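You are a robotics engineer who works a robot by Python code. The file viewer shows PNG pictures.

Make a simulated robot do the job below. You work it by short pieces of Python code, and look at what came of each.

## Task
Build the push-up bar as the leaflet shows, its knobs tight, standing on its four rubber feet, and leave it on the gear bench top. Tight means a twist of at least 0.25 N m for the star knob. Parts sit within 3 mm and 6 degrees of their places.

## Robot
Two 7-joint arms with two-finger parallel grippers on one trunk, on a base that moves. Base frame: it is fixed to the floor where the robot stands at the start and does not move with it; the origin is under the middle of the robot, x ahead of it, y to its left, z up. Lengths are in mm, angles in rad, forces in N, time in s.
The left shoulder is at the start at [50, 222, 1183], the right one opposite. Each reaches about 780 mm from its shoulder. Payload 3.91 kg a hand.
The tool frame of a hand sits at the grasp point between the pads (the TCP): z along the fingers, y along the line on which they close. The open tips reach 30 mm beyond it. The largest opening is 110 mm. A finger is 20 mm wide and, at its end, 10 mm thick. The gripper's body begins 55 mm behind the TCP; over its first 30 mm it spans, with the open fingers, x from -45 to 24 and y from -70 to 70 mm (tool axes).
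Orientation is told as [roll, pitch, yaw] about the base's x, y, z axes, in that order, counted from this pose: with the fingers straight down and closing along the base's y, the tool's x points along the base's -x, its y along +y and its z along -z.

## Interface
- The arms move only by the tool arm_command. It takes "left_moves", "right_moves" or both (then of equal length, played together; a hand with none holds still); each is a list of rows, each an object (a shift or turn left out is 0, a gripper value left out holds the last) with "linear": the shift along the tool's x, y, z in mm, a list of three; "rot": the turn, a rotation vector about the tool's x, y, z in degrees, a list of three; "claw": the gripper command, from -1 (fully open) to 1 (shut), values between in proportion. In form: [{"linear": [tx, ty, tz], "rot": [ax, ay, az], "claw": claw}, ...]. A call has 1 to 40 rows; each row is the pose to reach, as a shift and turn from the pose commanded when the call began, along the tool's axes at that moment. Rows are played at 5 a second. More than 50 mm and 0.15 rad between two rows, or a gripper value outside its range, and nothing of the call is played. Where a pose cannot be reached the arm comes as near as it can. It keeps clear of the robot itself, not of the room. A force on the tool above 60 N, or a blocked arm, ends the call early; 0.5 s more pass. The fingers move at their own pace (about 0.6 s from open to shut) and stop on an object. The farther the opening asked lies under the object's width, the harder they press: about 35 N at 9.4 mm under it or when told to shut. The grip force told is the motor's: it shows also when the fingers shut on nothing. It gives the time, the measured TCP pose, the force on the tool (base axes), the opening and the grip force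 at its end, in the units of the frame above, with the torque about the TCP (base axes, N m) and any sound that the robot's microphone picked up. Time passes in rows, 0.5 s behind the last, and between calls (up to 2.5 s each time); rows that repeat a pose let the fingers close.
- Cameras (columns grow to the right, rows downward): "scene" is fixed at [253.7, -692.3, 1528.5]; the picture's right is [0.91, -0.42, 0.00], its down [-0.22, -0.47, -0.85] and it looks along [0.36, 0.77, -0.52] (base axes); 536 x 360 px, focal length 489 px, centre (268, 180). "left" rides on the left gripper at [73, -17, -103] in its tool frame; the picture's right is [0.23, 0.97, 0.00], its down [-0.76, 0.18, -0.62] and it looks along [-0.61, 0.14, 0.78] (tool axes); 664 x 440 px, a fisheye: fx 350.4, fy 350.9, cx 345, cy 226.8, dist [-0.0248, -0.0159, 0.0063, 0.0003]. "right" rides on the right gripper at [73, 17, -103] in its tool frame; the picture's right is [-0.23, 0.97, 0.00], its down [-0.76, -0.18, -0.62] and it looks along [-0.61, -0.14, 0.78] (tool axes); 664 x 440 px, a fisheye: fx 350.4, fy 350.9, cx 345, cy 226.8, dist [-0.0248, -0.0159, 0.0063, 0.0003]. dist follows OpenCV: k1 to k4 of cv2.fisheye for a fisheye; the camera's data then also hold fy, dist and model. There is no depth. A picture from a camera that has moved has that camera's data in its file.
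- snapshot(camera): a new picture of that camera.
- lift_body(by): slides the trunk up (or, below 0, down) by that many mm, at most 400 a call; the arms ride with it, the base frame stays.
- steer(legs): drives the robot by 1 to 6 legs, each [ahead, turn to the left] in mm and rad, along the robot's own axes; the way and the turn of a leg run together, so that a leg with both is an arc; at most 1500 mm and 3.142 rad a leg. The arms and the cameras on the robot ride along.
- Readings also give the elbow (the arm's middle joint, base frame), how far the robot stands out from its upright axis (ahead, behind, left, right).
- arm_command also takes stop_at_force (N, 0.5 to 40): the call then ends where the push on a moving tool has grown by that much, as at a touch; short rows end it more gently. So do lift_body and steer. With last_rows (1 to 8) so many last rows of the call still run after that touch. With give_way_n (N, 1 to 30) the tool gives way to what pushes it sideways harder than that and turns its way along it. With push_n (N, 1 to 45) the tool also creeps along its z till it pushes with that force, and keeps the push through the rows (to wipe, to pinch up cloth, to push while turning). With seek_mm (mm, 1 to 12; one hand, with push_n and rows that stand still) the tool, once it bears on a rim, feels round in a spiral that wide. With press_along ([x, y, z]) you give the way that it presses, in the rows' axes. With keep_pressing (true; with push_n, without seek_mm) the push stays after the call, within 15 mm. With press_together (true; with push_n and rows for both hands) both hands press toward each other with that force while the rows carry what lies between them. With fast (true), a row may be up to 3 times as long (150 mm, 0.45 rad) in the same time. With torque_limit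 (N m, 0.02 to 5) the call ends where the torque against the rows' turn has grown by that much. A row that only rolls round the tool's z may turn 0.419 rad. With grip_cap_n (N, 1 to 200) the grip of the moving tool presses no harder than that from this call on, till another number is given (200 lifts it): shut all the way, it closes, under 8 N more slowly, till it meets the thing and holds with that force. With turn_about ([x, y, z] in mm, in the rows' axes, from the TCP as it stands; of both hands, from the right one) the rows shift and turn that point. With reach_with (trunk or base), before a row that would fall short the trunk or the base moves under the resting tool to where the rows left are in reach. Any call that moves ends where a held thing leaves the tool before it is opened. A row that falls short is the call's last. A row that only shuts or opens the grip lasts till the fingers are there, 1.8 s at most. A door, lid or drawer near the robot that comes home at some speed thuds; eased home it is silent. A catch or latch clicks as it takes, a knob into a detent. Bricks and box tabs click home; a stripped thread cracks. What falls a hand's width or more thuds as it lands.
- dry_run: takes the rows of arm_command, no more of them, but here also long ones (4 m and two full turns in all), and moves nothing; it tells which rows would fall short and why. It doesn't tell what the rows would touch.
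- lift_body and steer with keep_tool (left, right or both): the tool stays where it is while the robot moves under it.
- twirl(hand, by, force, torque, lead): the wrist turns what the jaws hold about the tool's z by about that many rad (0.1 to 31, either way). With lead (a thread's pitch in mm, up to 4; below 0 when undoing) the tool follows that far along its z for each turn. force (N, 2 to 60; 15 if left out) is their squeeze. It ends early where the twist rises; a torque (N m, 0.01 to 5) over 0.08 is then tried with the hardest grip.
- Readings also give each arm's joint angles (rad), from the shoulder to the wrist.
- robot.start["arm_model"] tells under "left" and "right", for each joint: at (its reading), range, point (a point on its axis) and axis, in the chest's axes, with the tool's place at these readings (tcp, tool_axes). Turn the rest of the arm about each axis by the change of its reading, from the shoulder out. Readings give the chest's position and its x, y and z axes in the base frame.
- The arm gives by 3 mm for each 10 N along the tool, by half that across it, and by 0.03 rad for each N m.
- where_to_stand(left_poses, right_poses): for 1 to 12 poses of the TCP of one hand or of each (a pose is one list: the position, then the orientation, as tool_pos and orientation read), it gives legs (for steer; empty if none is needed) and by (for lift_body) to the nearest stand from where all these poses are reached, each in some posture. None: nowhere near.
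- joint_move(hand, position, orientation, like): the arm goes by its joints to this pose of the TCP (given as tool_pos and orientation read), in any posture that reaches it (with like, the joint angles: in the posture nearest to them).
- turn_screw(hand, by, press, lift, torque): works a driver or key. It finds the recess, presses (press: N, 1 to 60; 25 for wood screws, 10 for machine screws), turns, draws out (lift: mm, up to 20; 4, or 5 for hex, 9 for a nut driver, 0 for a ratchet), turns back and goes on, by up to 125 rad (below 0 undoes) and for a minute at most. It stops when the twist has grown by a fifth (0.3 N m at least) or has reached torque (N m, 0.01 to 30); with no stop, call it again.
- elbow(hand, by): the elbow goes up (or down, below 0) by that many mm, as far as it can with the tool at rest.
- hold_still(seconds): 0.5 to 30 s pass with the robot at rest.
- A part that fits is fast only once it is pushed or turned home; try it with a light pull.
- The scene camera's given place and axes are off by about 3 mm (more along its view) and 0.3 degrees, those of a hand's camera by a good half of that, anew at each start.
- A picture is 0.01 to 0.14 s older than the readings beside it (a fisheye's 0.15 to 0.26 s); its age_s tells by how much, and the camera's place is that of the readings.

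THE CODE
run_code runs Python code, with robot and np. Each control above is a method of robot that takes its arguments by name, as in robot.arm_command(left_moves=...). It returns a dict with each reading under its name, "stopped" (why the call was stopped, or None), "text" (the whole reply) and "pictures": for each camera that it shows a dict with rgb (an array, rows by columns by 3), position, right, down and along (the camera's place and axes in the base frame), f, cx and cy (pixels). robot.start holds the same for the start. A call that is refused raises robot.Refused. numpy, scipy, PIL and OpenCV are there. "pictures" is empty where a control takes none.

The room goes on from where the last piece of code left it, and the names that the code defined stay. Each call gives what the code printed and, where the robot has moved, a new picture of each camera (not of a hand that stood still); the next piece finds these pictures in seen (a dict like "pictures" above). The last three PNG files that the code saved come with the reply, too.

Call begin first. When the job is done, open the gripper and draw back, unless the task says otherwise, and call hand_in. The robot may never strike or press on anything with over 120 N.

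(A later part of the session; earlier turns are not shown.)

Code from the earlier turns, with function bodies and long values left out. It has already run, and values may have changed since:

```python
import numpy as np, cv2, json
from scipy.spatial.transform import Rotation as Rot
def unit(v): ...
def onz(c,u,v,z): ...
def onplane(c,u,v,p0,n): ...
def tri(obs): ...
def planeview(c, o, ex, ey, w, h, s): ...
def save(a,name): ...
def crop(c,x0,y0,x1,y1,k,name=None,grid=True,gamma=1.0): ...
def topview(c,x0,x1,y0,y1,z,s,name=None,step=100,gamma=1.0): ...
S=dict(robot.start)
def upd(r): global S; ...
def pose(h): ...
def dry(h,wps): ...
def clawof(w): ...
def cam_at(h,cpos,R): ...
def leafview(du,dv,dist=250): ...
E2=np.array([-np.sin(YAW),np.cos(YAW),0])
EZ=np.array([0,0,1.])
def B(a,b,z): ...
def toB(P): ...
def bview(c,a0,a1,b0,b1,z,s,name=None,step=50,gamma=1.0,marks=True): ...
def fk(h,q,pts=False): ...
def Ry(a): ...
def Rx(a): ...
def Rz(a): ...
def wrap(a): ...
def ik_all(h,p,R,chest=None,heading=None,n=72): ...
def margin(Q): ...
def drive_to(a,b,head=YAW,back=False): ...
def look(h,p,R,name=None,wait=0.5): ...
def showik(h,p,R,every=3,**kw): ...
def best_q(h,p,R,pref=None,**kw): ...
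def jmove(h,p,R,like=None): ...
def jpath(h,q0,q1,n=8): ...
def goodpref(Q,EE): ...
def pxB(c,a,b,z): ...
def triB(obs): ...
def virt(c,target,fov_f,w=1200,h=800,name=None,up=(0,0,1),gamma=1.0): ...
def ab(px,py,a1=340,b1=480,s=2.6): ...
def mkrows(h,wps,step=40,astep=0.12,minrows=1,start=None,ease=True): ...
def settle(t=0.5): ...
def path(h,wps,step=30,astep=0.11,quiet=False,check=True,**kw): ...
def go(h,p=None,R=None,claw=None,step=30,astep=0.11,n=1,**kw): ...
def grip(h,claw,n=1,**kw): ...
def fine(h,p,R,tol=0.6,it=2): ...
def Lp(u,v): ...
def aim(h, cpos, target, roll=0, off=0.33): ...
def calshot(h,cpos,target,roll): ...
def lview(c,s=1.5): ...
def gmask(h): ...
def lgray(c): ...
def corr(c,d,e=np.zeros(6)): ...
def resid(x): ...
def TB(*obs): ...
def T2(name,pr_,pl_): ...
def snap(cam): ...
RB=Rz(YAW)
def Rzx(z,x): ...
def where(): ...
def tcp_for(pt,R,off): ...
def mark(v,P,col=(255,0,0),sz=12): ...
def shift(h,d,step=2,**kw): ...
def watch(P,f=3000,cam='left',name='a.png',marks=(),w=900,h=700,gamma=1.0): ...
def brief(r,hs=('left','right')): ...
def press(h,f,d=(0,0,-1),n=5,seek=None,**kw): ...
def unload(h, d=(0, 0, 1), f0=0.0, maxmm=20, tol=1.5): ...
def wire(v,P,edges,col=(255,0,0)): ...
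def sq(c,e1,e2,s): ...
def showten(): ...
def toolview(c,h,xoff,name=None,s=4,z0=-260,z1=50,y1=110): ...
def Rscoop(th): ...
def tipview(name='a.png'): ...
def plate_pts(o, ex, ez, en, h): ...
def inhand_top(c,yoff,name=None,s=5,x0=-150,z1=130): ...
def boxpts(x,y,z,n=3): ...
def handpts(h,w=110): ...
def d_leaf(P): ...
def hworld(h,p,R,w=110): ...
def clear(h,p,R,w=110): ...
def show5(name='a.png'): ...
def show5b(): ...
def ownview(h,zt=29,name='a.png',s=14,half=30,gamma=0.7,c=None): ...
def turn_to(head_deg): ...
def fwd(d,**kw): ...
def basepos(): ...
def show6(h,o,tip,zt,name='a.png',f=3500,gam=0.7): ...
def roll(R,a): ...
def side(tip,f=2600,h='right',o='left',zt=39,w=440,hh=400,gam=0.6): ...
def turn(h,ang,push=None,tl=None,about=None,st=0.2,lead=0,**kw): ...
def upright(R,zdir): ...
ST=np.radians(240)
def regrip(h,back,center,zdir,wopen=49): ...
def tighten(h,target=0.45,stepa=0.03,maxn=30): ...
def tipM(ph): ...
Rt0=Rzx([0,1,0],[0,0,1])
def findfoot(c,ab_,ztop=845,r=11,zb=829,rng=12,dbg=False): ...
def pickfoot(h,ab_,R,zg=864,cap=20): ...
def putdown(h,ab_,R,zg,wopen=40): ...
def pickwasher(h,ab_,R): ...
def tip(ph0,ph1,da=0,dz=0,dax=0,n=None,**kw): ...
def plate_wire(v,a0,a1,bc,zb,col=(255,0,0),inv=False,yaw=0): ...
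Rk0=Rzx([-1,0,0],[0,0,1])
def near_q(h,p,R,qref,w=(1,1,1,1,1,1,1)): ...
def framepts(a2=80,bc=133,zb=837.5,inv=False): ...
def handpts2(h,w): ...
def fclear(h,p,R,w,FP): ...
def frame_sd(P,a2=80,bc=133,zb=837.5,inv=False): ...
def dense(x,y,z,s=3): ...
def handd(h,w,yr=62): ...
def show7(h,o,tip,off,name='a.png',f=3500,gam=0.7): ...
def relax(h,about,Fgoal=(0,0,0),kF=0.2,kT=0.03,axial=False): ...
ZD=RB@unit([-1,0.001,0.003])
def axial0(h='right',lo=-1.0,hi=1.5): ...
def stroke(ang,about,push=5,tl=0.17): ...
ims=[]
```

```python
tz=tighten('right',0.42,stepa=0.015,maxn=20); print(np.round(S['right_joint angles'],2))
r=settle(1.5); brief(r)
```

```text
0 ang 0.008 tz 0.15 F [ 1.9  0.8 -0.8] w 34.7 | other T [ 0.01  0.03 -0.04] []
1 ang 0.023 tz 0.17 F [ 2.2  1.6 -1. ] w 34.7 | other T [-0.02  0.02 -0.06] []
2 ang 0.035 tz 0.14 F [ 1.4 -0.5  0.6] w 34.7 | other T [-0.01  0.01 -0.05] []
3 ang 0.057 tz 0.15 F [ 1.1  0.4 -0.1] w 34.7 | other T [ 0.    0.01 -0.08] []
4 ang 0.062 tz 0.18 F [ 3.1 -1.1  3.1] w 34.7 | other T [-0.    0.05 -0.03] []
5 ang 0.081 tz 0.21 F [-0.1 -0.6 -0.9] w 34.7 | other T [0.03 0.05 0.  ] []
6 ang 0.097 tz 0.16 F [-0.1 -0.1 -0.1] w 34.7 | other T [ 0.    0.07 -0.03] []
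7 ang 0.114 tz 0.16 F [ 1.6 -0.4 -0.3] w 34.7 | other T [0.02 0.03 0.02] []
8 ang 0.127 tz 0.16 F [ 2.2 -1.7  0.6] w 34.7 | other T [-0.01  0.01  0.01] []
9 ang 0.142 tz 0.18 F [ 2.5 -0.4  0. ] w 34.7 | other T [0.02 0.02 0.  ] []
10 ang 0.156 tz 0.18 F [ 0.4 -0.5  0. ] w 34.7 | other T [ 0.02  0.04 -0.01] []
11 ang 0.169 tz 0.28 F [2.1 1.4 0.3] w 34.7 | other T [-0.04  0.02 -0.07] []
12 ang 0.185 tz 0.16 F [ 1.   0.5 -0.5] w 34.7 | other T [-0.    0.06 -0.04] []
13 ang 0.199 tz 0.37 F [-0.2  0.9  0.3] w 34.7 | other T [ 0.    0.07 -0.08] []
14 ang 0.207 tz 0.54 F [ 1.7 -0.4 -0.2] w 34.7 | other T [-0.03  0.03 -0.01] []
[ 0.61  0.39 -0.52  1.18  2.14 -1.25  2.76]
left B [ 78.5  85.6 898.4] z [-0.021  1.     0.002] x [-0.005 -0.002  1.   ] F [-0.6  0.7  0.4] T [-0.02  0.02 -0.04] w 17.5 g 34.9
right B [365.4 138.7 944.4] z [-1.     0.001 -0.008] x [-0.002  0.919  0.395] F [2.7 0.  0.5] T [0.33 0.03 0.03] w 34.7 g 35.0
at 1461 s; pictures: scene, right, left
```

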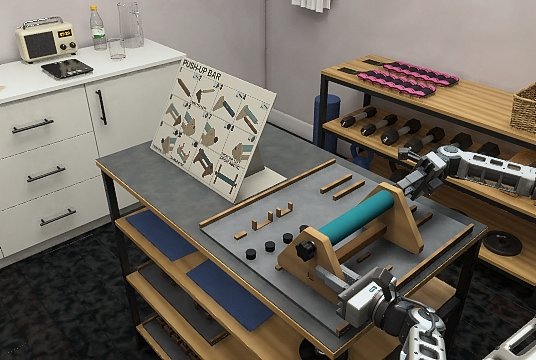

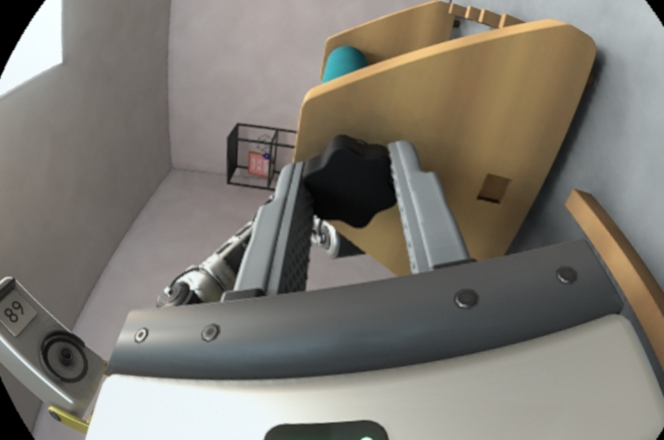

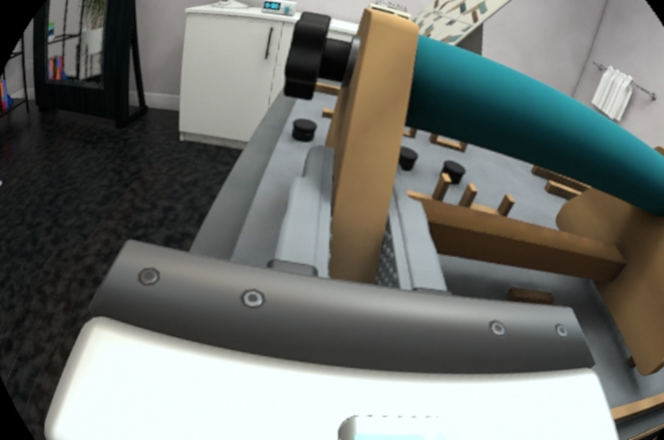

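```python
for i in range(5):
    upd(robot.arm_command(right_moves=[{'rot':[0,0,0.6]}]*3)); r=settle(1.5); p,R=pose('right')
    tz=-(np.array(r['right_torque'])@R[:,2]); print('tz %.2f'%tz,'j7',round(S['right_joint angles'][6],3),'x',(RB.T@R[:,0]).round(3)); brief(r)
    if tz>0.5: break
```

```text
tz 0.26 j7 2.777 x [-0.005  0.922  0.387]
left B [ 78.8  85.6 898.4] z [-0.02   1.     0.002] x [-0.004 -0.002  1.   ] F [ 0.4 -0.5 -0.7] T [-0.01  0.04  0.02] w 17.5 g 35.1
right B [365.1 139.1 944. ] z [-1.    -0.002 -0.007] x [-0.005  0.922  0.387] F [-1.5 -2.3  0.6] T [ 0.26 -0.14  0.06] w 34.7 g 34.8
tz 0.35 j7 2.787 x [-0.003  0.926  0.377]
left B [ 78.7  85.6 898.4] z [-0.018  1.     0.002] x [-0.006 -0.003  1.   ] F [-0.1 -0.1 -0.5] T [-0.02  0.05  0.01] w 17.5 g 35.2
right B [365.  139.  943.9] z [-1.    -0.    -0.007] x [-0.003  0.926  0.377] F [-0.4 -0.8  0.4] T [ 0.35 -0.14 -0.01] w 34.7 g 35.1
tz 0.30 j7 2.794 x [-0.005  0.929  0.369]
left B [ 78.8  85.6 898.4] z [-0.022  1.     0.002] x [-0.005 -0.002  1.   ] F [ 1.4 -0.4  0.6] T [-0.05  0.07  0.03] w 17.5 g 35.5
right B [365.1 139.3 943.9] z [-1.    -0.002 -0.007] x [-0.005  0.929  0.369] F [-0.8 -0.7 -0.4] T [ 0.3  -0.11  0.03] w 34.7 g 35.6
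tz 0.27 j7 2.806 x [-0.001  0.933  0.361]
left B [ 78.6  85.7 898.4] z [-0.017  1.     0.002] x [-0.005 -0.002  1.   ] F [0.  0.7 0.2] T [-0.01  0.06 -0.03] w 17.5 g 34.8
right B [365.  138.6 943.8] z [-1.     0.001 -0.007] x [-0.001  0.933  0.361] F [-0.   0.5  0. ] T [0.27 0.01 0.01] w 34.7 g 35.2
tz 0.34 j7 2.817 x [-0.002  0.937  0.35 ]
left B [ 78.6  85.7 898.4] z [-0.017  1.     0.002] x [-0.005 -0.002  1.   ] F [0.2 0.2 0.1] T [ 0.04  0.02 -0.06] w 17.5 g 35.0
right B [365.1 138.5 943.7] z [-1.     0.    -0.007] x [-0.002  0.937  0.35 ] F [ 0.3  1.1 -1.2] T [ 0.34 -0.01  0.03] w 34.7 g 34.7
at 1472 s; pictures: scene, left
```

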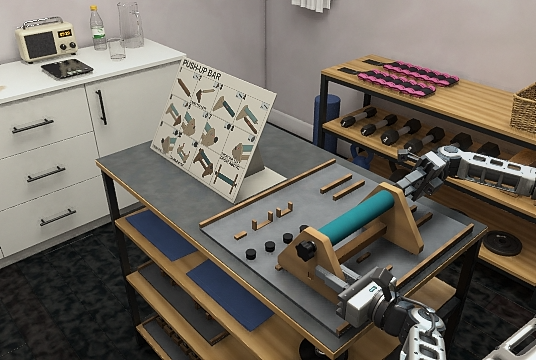

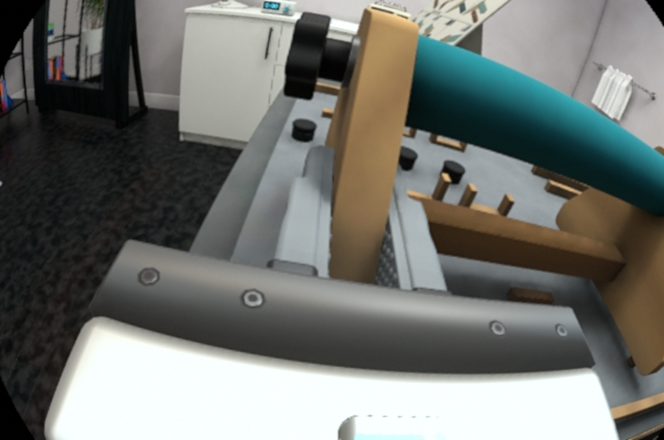

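```python
upd(robot.arm_command(right_moves=[{'rot':[0,0,-0.7]}]*2)); settle()
cen=pose('right')[0].copy(); ZD2=RB@unit([-1,0.0,-0.003])
regrip('right',2*np.pi/3,B(366.5,138,943),ZD2)
ownview('right',zt=17,name='a.png',s=8,gamma=0.55)
k0=virt(snap('left'),B(55,135,942),1500,500,500,gamma=0.5)['rgb']
R0_=pose('right')[1]
for i in range(16):
    upd(robot.arm_command(right_moves=[{'rot':[0,0,1.5]}]*2)); r=settle(1.0); p,R=pose('right')
    tz=-(np.array(r['right_torque'])@R[:,2]); print('ang %.3f tz %.2f'%(Rot.from_matrix(R0_.T@R).as_rotvec()[2],tz),'F',(RB.T@np.array(r['right_ft_force'])).round(1),'w',r['right_grip_width'],'L T',(RB.T@np.array(r['left_torque'])).round(2),'LF',(RB.T@np.array(r['left_ft_force'])).round(1))
    if tz>0.45: break
k1=virt(snap('left'),B(55,135,942),1500,500,500,gamma=0.5)['rgb']; save(np.hstack([k0,k1]),'b.png')
ownview('right',zt=17,name='c.png',s=8,gamma=0.55)
```

```text
right B [365.4 137.8 944.2] z [-1.    -0.001 -0.007] x [-0.003 -0.77   0.638] F [-2.8 -0.8  0.4] T [-0.01 -0.02  0.  ] w 35.1 g 35.1
ang 0.016 tz 0.20 F [-2.2 -0.2  0.3] w 35.1 L T [-0.01  0.01  0.04] LF [ 1.9 -0.3  1.1]
ang 0.034 tz 0.46 F [-2.5  0.4 -1.3] w 35.1 L T [-0.02 -0.06  0.  ] LF [1.5 0.7 1.2]
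at 1482 s; pictures: scene, right, left, a.png, b.png, c.png
```

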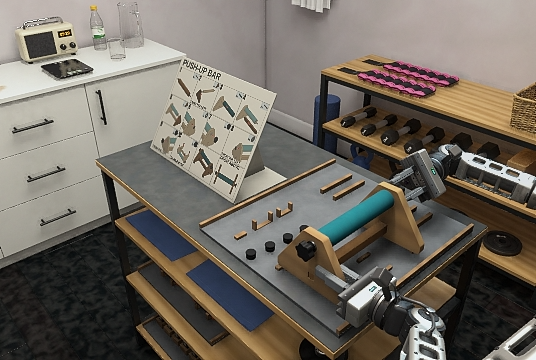

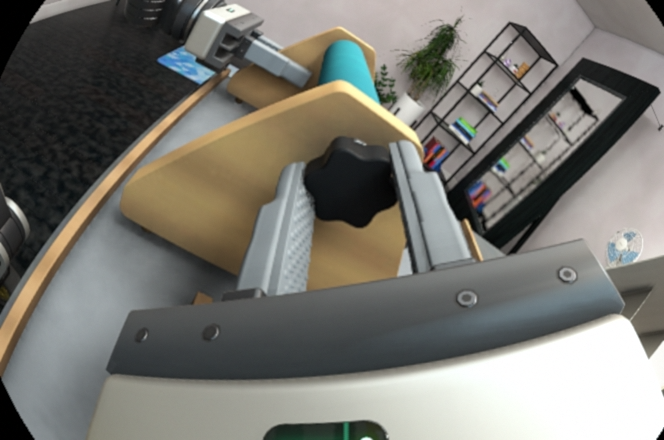

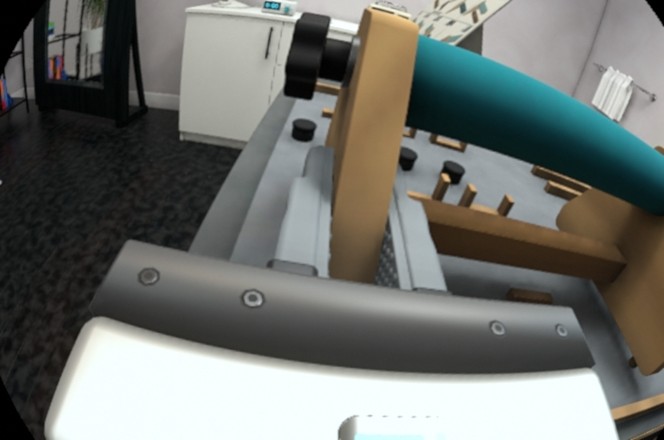

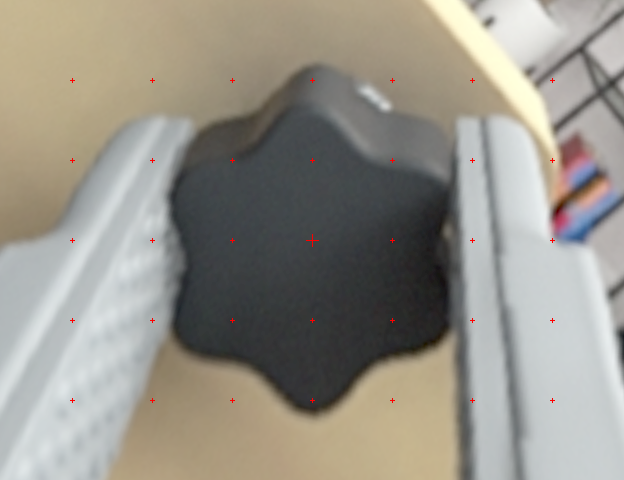

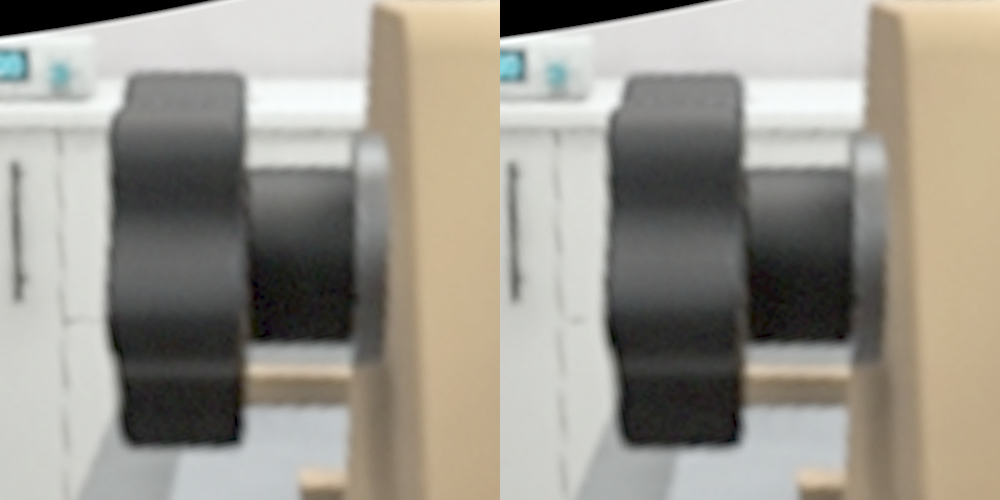

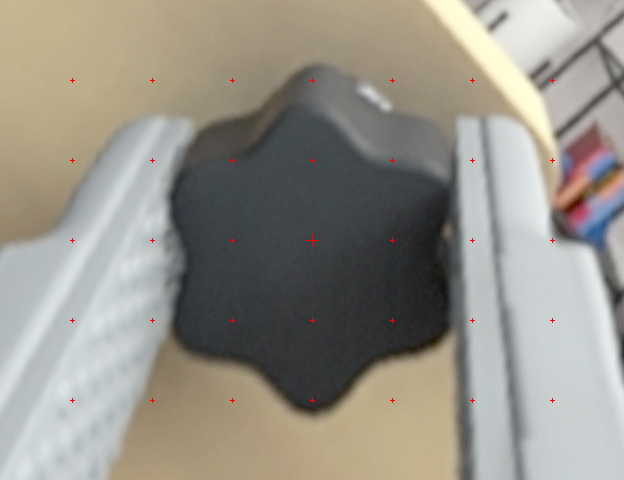

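```python
def tq(h='right',t=1.0):
    r=settle(t); p,R=pose(h); o='left' if h=='right' else 'right'
    tz=-(np.array(r[h+'_torque'])@R[:,2]); print('ang %.3f tz %.2f'%(Rot.from_matrix(R0_.T@R).as_rotvec()[2],tz),'F',(RB.T@np.array(r[h+'_ft_force'])).round(1),'w',r[h+'_grip_width'],'oT',(RB.T@np.array(r[o+'_torque'])).round(2),'oF',(RB.T@np.array(r[o+'_ft_force'])).round(1),[l for l in r['text'].split('\n') if 'sound' in l.lower() or 'crack' in l.lower()]); return tz
tq(); tq()
for i in range(14):
    upd(robot.arm_command(right_moves=[{'rot':[0,0,0.8]}]*2)); tz=tq()
    if tz>0.58: break
```

```text
ang 0.039 tz 0.35 F [-3.   0.5 -0.5] w 35.1 oT [-0.   -0.04 -0.04] oF [1.9 0.6 0.8] []
ang 0.041 tz 0.27 F [-3.   0.8  0.4] w 35.1 oT [ 0.03 -0.05  0.01] oF [1.8 0.2 2. ] []
ang 0.051 tz 0.33 F [-2.2 -1.3 -0.6] w 35.1 oT [ 0.02 -0.06  0.05] oF [ 2.3 -0.1  0.4] []
ang 0.059 tz 0.52 F [-2.2 -2.3 -0.1] w 35.1 oT [-0.07 -0.09  0.04] oF [2.5 1.3 0.8] []
ang 0.073 tz 0.56 F [-2.2 -2.5  1.9] w 35.1 oT [-0.04 -0.05  0.09] oF [3.  1.8 0.6] []
ang 0.086 tz 0.63 F [-3.1 -0.4 -0.3] w 35.1 oT [-0.05 -0.08  0.05] oF [ 2.6  0.6 -0.6] []
at 1490 s; pictures: scene, left
```

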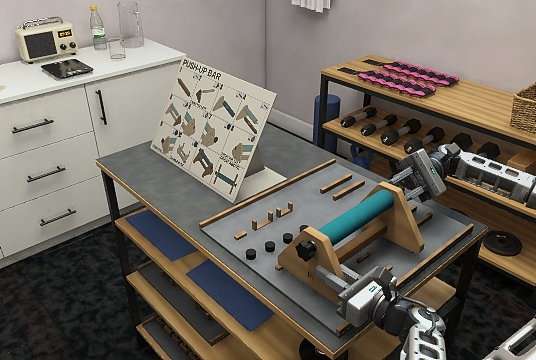

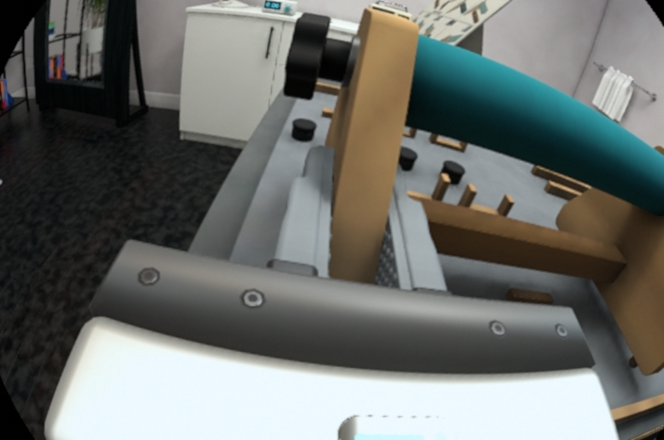

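```python
upd(robot.arm_command(right_moves=[{'rot':[0,0,-1.2]}]*2)); tq()
grip('right',clawof(50),n=2)
grip('left',clawof(26),n=2); grip('left',clawof(50),n=2)
go('left',B(77,10,905),Rt0,step=8,quiet=True,stop_at_force=4)
Rk1=Rzx([1,0,0],[0,0,1])
for p in (B(30,136,942),B(-10,136,942)):
    Q,EE=ik_all('left',p,Rk1,n=24); print(toB(p))
    for q,e in zip(Q,EE): print(q.round(2),toB(e),round(float(margin(q[None])[0]),2))
print(np.round(S['left_joint angles'],2))
v=watch(B(70,135,930),f=1800,cam='left',name=None,w=800,h=700,gamma=0.7); plate_wire(v,69.5,87.5,136,837.5); save(v['rgb'],'a.png')
```

```text
ang 0.087 tz 0.27 F [-2.5 -2.4  0.9] w 35.1 oT [ 0.03 -0.04  0.04] oF [ 2.8  0.2 -0.2] []
right B [365.8 139.5 943.3] z [-1.    -0.002 -0.001] x [ 0.001 -0.715  0.699] F [-0.1  0.2 -0.3] T [ 0.    0.   -0.02] w 49.6 g 0.1
left B [ 78.5  85.8 898.5] z [-0.016  1.     0.003] x [-0.004 -0.003  1.   ] F [ 0.4 -0.4  0.5] T [ 0.01 -0.04  0.01] w 25.8 g 0.0
left B [ 78.5  85.6 898.4] z [-0.018  1.     0.001] x [-0.002 -0.001  1.   ] F [0.4 0.1 0. ] T [-0.02  0.03 -0.02] w 49.8 g 0.1
[ 30. 136. 942.]
[ 0.88  0.45 -0.11  0.44  1.86 -1.97  1.35] [ -42.6 -116.8 1017.4] 0.04
[ 0.9   0.51 -0.37  0.44  2.1  -1.92  1.33] [ -52.6 -119.5 1022.8] 0.09
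[ 0.93  0.56 -0.64  0.44  2.35 -1.87  1.29] [ -61.3 -120.5 1030.4] 0.14
[ 0.98  0.6  -0.92  0.44  2.59 -1.84  1.24] [ -68.3 -119.7 1039.7] 0.17
[ 1.04  0.62 -1.21  0.44  2.83 -1.81  1.19] [ -73.  -117.2 1050. ] 0.03
[ 1.24  0.61 -2.1   0.44 -2.73 -1.82  1.01] [ -71.3 -101.4 1080.3] 0.14
[ 1.29  0.58 -2.38  0.44 -2.48 -1.85  0.96] [ -65.5  -94.6 1087.8] 0.16
[ 0.88  0.45 -0.11  0.44 -1.28  1.97 -1.79] [ -42.6 -116.8 1017.4] 0.04
[ 0.9   0.51 -0.37  0.44 -1.04  1.92 -1.81] [ -52.6 -119.5 1022.8] 0.09
[ 0.93  0.56 -0.64  0.44 -0.79  1.87 -1.85] [ -61.3 -120.5 1030.4] 0.14
[ 0.98  0.6  -0.92  0.44 -0.55  1.84 -1.9 ] [ -68.3 -119.7 1039.7] 0.17
[ 1.04  0.62 -1.21  0.44 -0.31  1.81 -1.95] [ -73.  -117.2 1050. ] 0.2
[ 1.11  0.64 -1.51  0.44 -0.07  1.8  -2.01] [ -75.2 -113.1 1060.7] 0.21
[ 1.18  0.63 -1.8   0.44  0.17  1.8  -2.07] [ -74.6 -107.7 1071. ] 0.2
[ 1.24  0.61 -2.1   0.44  0.41  1.82 -2.13] [ -71.3 -101.4 1080.3] 0.19
[ 1.29  0.58 -2.38  0.44  0.66  1.85 -2.18] [ -65.5  -94.6 1087.8] 0.16
[-10. 136. 942.]
[ 0.31  1.08 -1.32  2.17 -1.16 -1.2  -1.18]
at 1498 s; pictures: scene, right, left, a.png
```

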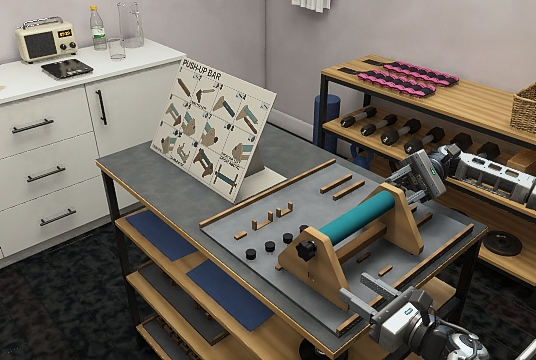

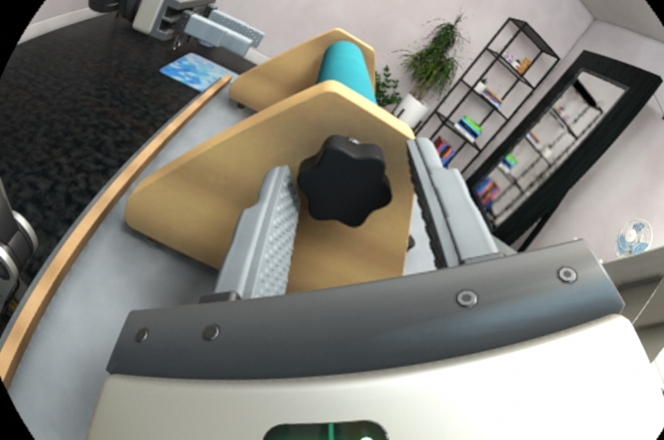

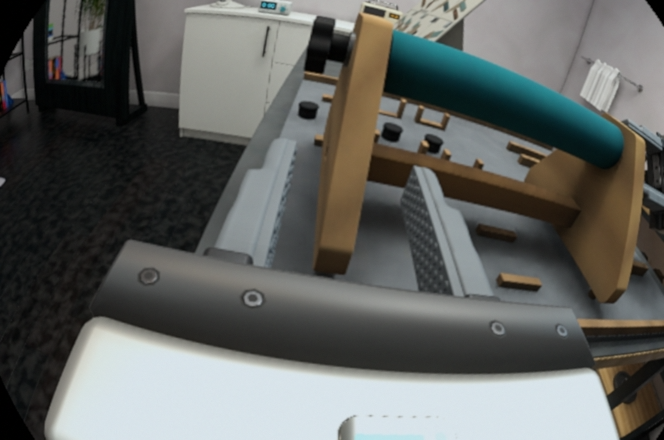

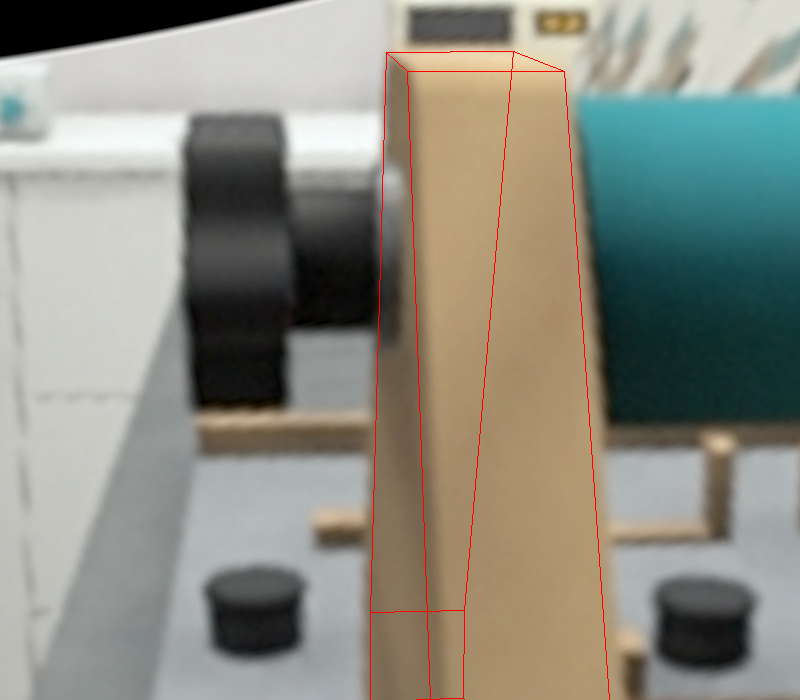

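```python
shift('right',[45,0,0],step=5,quiet=True)
go('right',B(430,80,985),Rk0,step=25,quiet=True)
go('left',B(40,-50,960),Rt0,step=25,quiet=True)
where()
print([l for l in settle()['text'].split('\n') if l.startswith(('stands','chest','trunk','robot x'))])
```

```text
base [ 320.8 -376.3    0. ] 92.2 chest [ 318.  -373.9 1172.1] [504.0, 293.0, 574.0, 437.0]
['trunk travel left (down, up): [-414.0, 68.0]', 'robot x, y, heading: [1024.4, -480.2, 1.9]', 'stands out: [504.0, 293.0, 574.0, 437.0]', 'chest position: [1020.9, -478.7, 1172.1]', 'chest axes: [[-0.3255, 0.9455, 0.0], [-0.9455, -0.3255, 0.0], [0.0, 0.0, 1.0]]']
at 1505 s; pictures: scene, right, left
```

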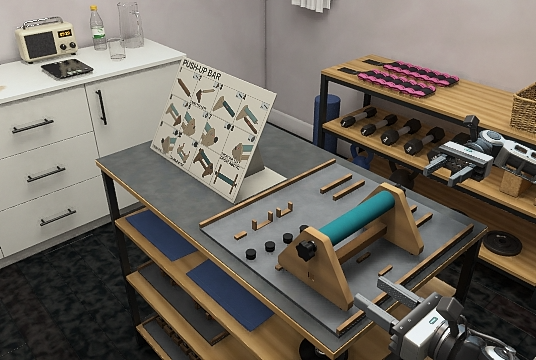

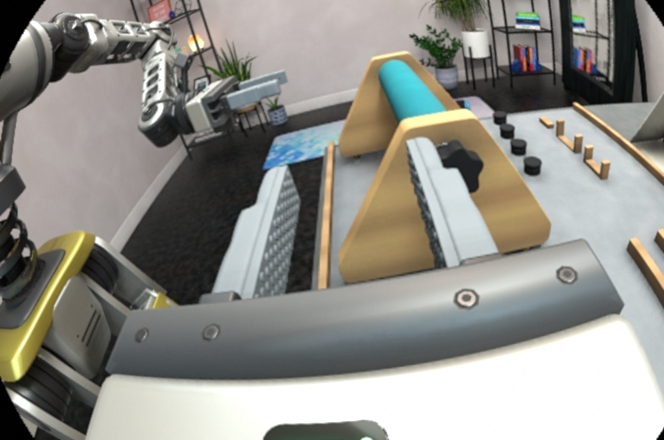

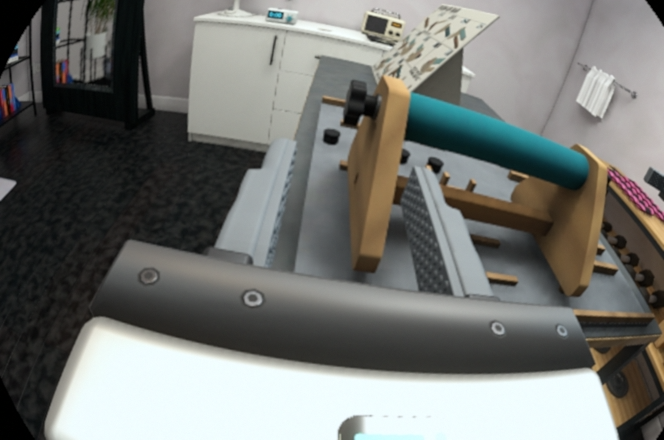

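```python
fwd(66)
print(toB(pose('left')[0]),toB(pose('right')[0]))
p1=B(-25,125,945)
go('left',B(-20,50,965),Rzx([0.6,0.8,0],[0,0,1]),step=25,quiet=True); print(np.round(S['left_joint angles'],2),toB(S['left_elbow']))
go('left',p1,Rk1,step=20,claw=clawof(52)); print(np.round(S['left_joint angles'],2),toB(S['left_elbow']))
settle()
c=snap('left'); a=planeview(c,B(45.5,175,980),-E2,-EZ,80,76,10); a=np.ascontiguousarray((255*(a/255.)**0.55).astype(np.uint8))
for bb in range(100,176,10):
    for zz in range(910,981,10): cv2.drawMarker(a,(int((175-bb)*10),int((980-zz)*10)),(255,0,0),cv2.MARKER_CROSS,13 if (bb,zz)==(140,940) else 5,1)
save(a,'a.png'); cK=c
```

```text
base [ 315.8 -310.8    0. ] 92.3 chest [ 315.1 -308.7 1172.3] [504.0, 293.0, 574.0, 437.0]
[ 36.   16.9 958.4] [427.1 147.9 986.5]
[ 0.28  1.67 -1.17  2.01 -2.14 -0.84  0.13] [-207.9 -273.7 1185.3]
left B [-25.6 126.5 946.1] z [1.    0.002 0.003] x [-0.003 -0.002  1.   ] F [ 0.4  0.6 -0.5] T [-0.02  0.02  0.02] w 51.7 g 0.1
[ 1.29  0.95 -2.06  0.86 -2.88 -1.74  0.91] [-148.8 -101.4 1113.8]
at 1512 s; pictures: scene, right, left, a.png
```

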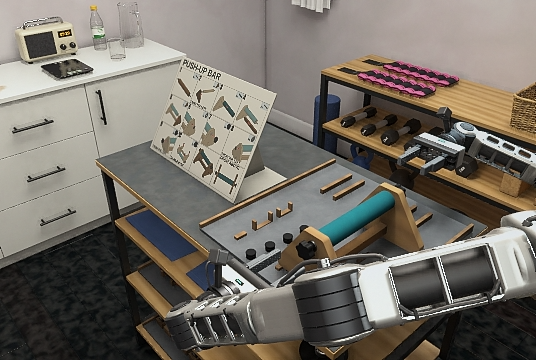

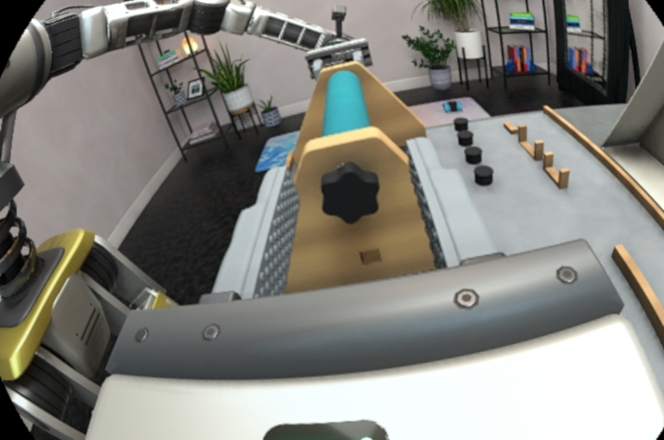

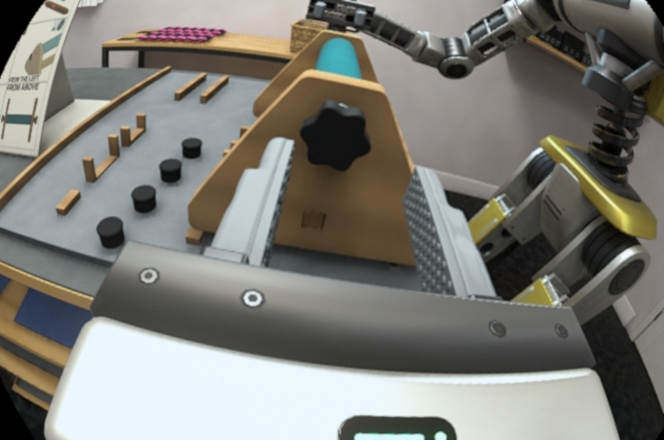

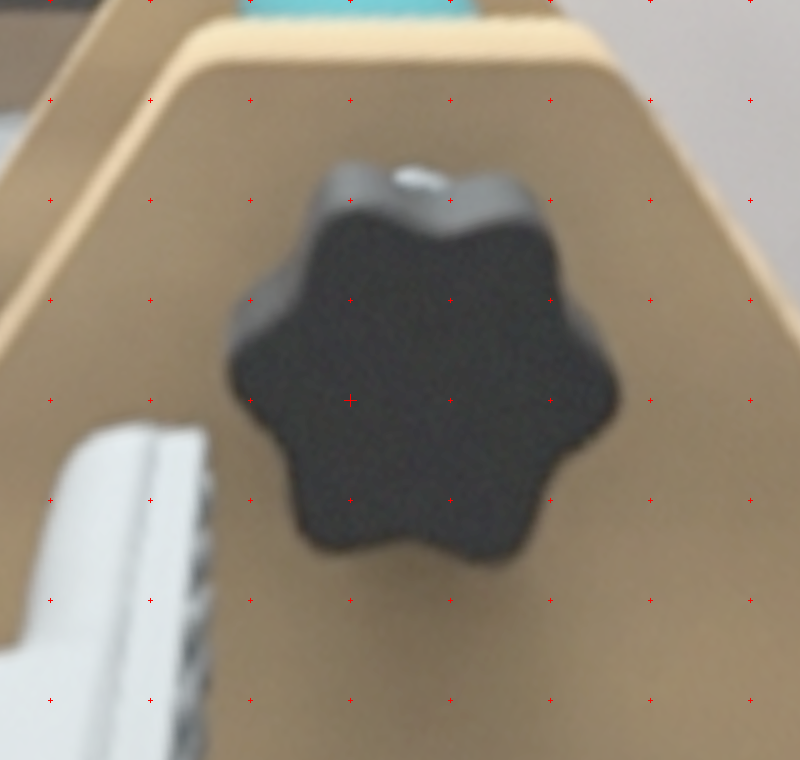

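```python
Rg=roll(Rk1,np.radians(-26))
go('left',B(-5,132.6,941.5),Rg,step=10,quiet=True)
go('left',B(29,132.6,941.5),Rg,step=3,stop_at_force=3); fine('left',B(29,132.6,941.5),Rg,tol=1.0)
print(np.round(S['left_joint angles'],2))
ownview('left',zt=17,name='a.png',s=8,gamma=0.55)
```

```text
left B [ 29.7 132.8 940.3] z [ 1.    -0.004 -0.002] x [0.004 0.44  0.898] F [-0.3 -0.5  0.4] T [0.02 0.01 0.  ] w 51.7 g 0.0
left at [ 29.4 133.8 943.2] err [0.4 1.2 1.7] [-0.001  0.    -0.004]
[ 1.36  0.92 -2.14  1.04 -2.84 -1.57  1.33]
at 1520 s; pictures: scene, left, a.png
```

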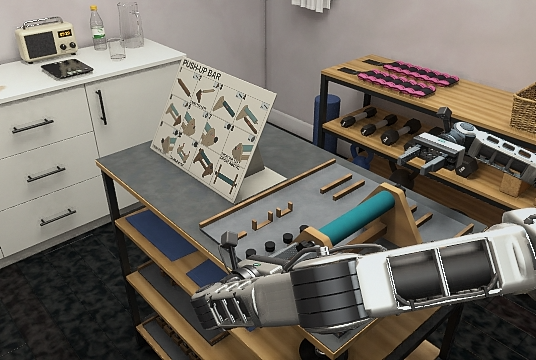

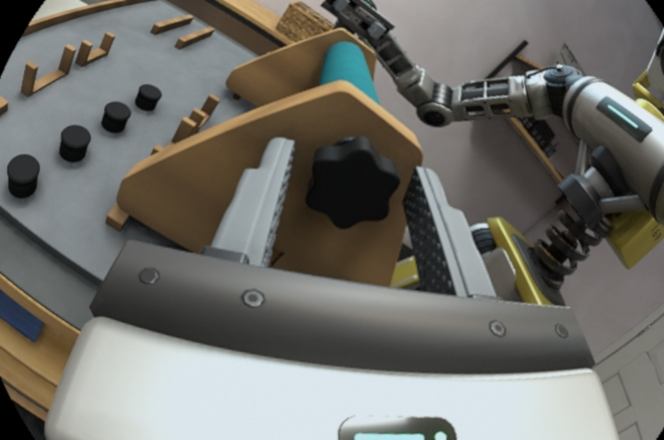

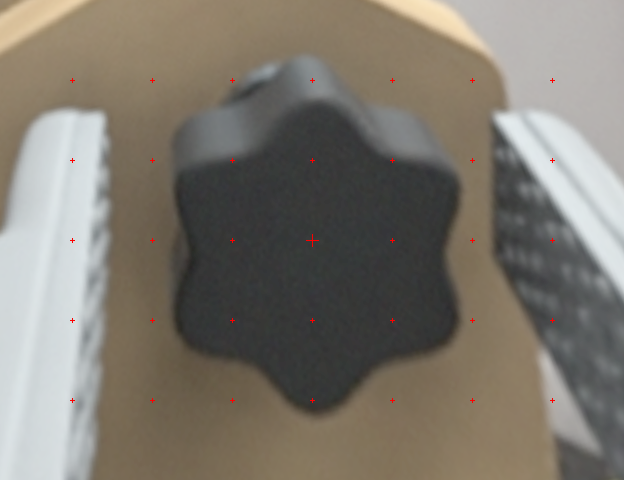

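```python
upd(robot.arm_command(left_moves=[{'linear':[-1.2,0.5,0]}]*2))
grip('left',clawof(42),n=2); grip('left',1,n=6,grip_cap_n=15); grip('left',1,n=4,grip_cap_n=200); brief(settle(),('left',))
R0_=pose('left')[1]
a=ownview('left',zt=41,name=None,s=6,half=50,gamma=0.6)
for i in range(22):
    upd(robot.arm_command(left_moves=[{'rot':[0,0,0.9]}]*2)); tz=tq('left')
    if tz>0.52: break
b=ownview('left',zt=41,name=None,s=6,half=50,gamma=0.6); save(np.hstack([a,b]),'a.png')
```

```text
left B [ 27.5 133.8 942.6] z [ 1.    -0.005 -0.002] x [0.004 0.438 0.899] F [ 0.5 -0.4 -0.2] T [0.04 0.01 0.01] w 41.4 g 0.0
left B [ 27.5 134.  942.4] z [ 1.    -0.005 -0.003] x [0.005 0.439 0.898] F [-0.6  0.7 -0.5] T [ 0.02  0.01 -0.09] w 35.1 g 12.5
left B [ 27.5 133.6 942.4] z [ 1.    -0.003 -0.001] x [0.002 0.44  0.898] F [0.  0.1 0.9] T [-0.    0.02 -0.17] w 34.6 g 33.3
left B [ 27.5 133.6 942.4] z [ 1.    -0.003 -0.001] x [0.002 0.44  0.898] F [ 0.4 -0.3 -0.2] T [ 0.04  0.01 -0.15] w 34.6 g 33.9
ang 0.015 tz 0.13 F [-0.8  0.   0.3] w 34.6 oT [-0.01  0.02  0.  ] oF [ 0.3 -0.2 -0.2] []
ang 0.031 tz 0.11 F [-1.2 -0.6 -0.1] w 34.6 oT [0.02 0.02 0.01] oF [-0.6  0.2 -1.4] []
ang 0.051 tz -0.00 F [-0.5  0.8 -0.7] w 34.6 oT [-0.02 -0.   -0.02] oF [-0.7  0.9 -0.6] []
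ang 0.063 tz 0.02 F [ 0.6 -0.3 -1. ] w 34.6 oT [0.02 0.02 0.  ] oF [-0.1  0.4 -0.3] []
ang 0.078 tz 0.15 F [ 0.5  0.2 -0.4] w 34.6 oT [-0.01 -0.01  0.01] oF [ 0.4  0.3 -0.6] []
ang 0.093 tz 0.12 F [-0.2 -0.3 -0.3] w 34.6 oT [ 0.    0.   -0.03] oF [-0.2 -0.1 -0.6] []
ang 0.109 tz 0.12 F [-0.3  1.4 -0.1] w 34.6 oT [0.01 0.03 0.02] oF [-0.3 -0.   0.2] []
ang 0.123 tz 0.13 F [-2.   1.4  0.9] w 34.6 oT [ 0.01 -0.01  0.01] oF [-0.3  0.2 -0.5] []
ang 0.136 tz 0.27 F [-1.7  1.6  1.5] w 34.6 oT [-0.    0.03  0.04] oF [-0.   0.3 -0.1] []
ang 0.147 tz 0.49 F [-1.4 -0.  -0.2] w 34.6 oT [-0.    0.02 -0.02] oF [-0.6 -1.5  0. ] []
ang 0.161 tz 0.50 F [-0.5  0.4  0.1] w 34.6 oT [ 0.02 -0.02 -0.01] oF [-0.4 -0.1  0.5] []
ang 0.174 tz 0.55 F [0.  0.7 0.6] w 34.6 oT [ 0.03 -0.02  0.  ] oF [0.4 0.1 0.3] []
at 1544 s; pictures: scene, left, a.png
```

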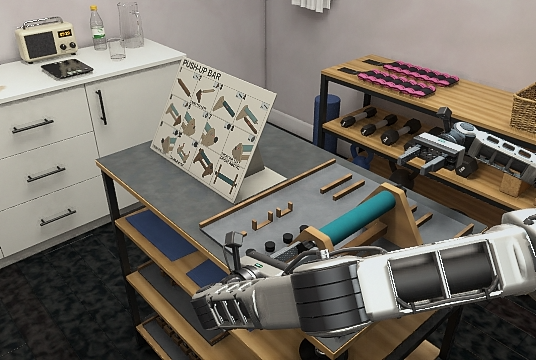

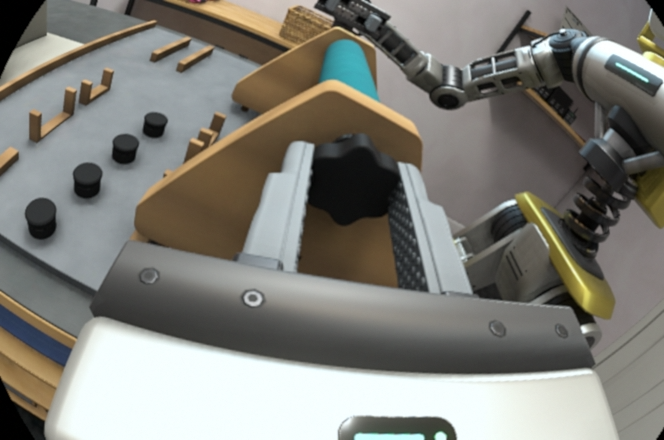

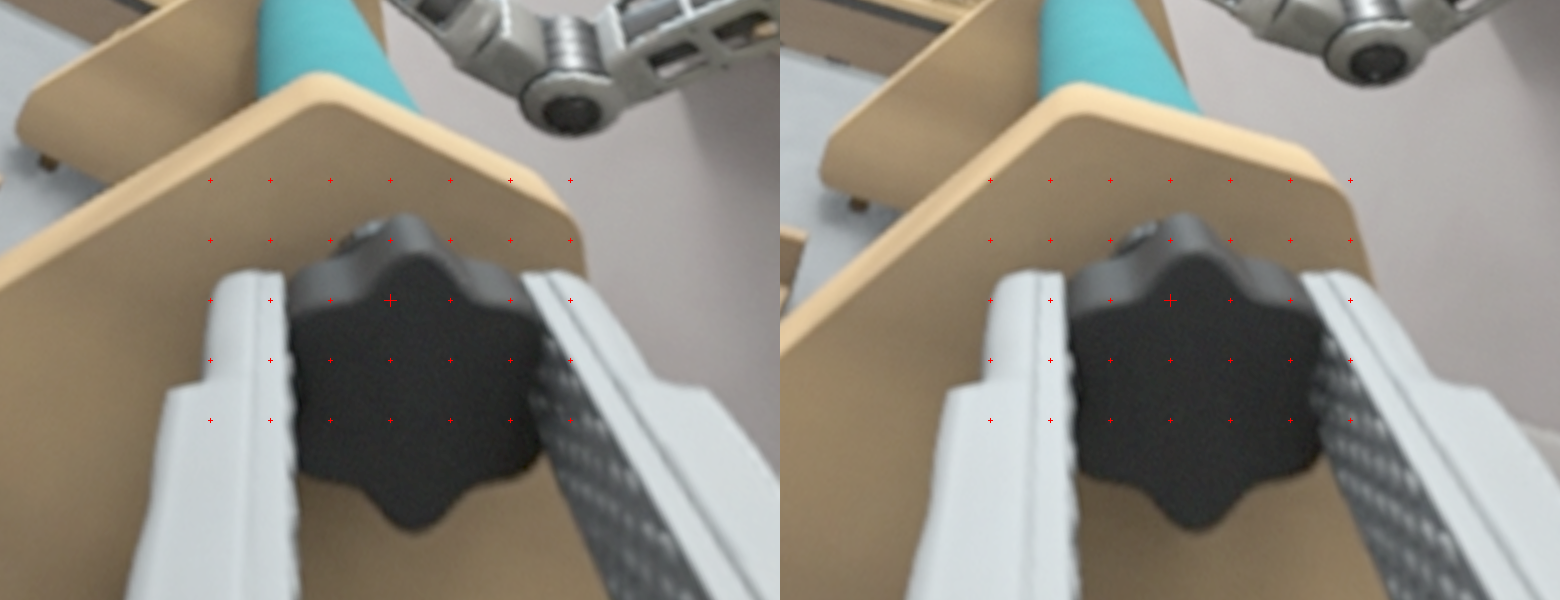

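```python
def kview(cam,a_,bc,flip,c=None):
    c=snap(cam) if c is None else c
    s=-1 if flip else 1
    a=planeview(c,B(a_,bc-s*30,972),s*E2,-EZ,60,60,9); return np.ascontiguousarray((255*(a/255.)**0.5).astype(np.uint8))
k2a=kview('right',349,137,False)
tq('left'); tq('left')
grip('left',clawof(46),n=2); settle()
k1a=ownview('left',zt=17,name=None,s=9,gamma=0.5)[:,81:621]
upd(robot.hold_still(seconds=20))
k1b=ownview('left',zt=17,name=None,s=9,gamma=0.5)[:,81:621]
k2b=kview('right',349,137,False)
save(np.vstack([np.hstack([k1a,k1b]),np.hstack([k2a,k2b])]),'a.png')
```

```text
ang 0.176 tz 0.45 F [ 0.7  0.7 -0.1] w 34.6 oT [-0.03 -0.   -0.01] oF [ 0.1  0.1 -0.2] []
ang 0.178 tz 0.39 F [-0.5  1.3  0.1] w 34.6 oT [-0.01  0.02 -0.02] oF [-0.3 -0.   0.1] []
left B [ 28.7 132.  942.4] z [ 1.     0.    -0.005] x [0.005 0.263 0.965] F [ 1.   0.1 -0.5] T [-0.01  0.    0.03] w 45.7 g 0.0
at 1568 s; pictures: scene, left, a.png
```

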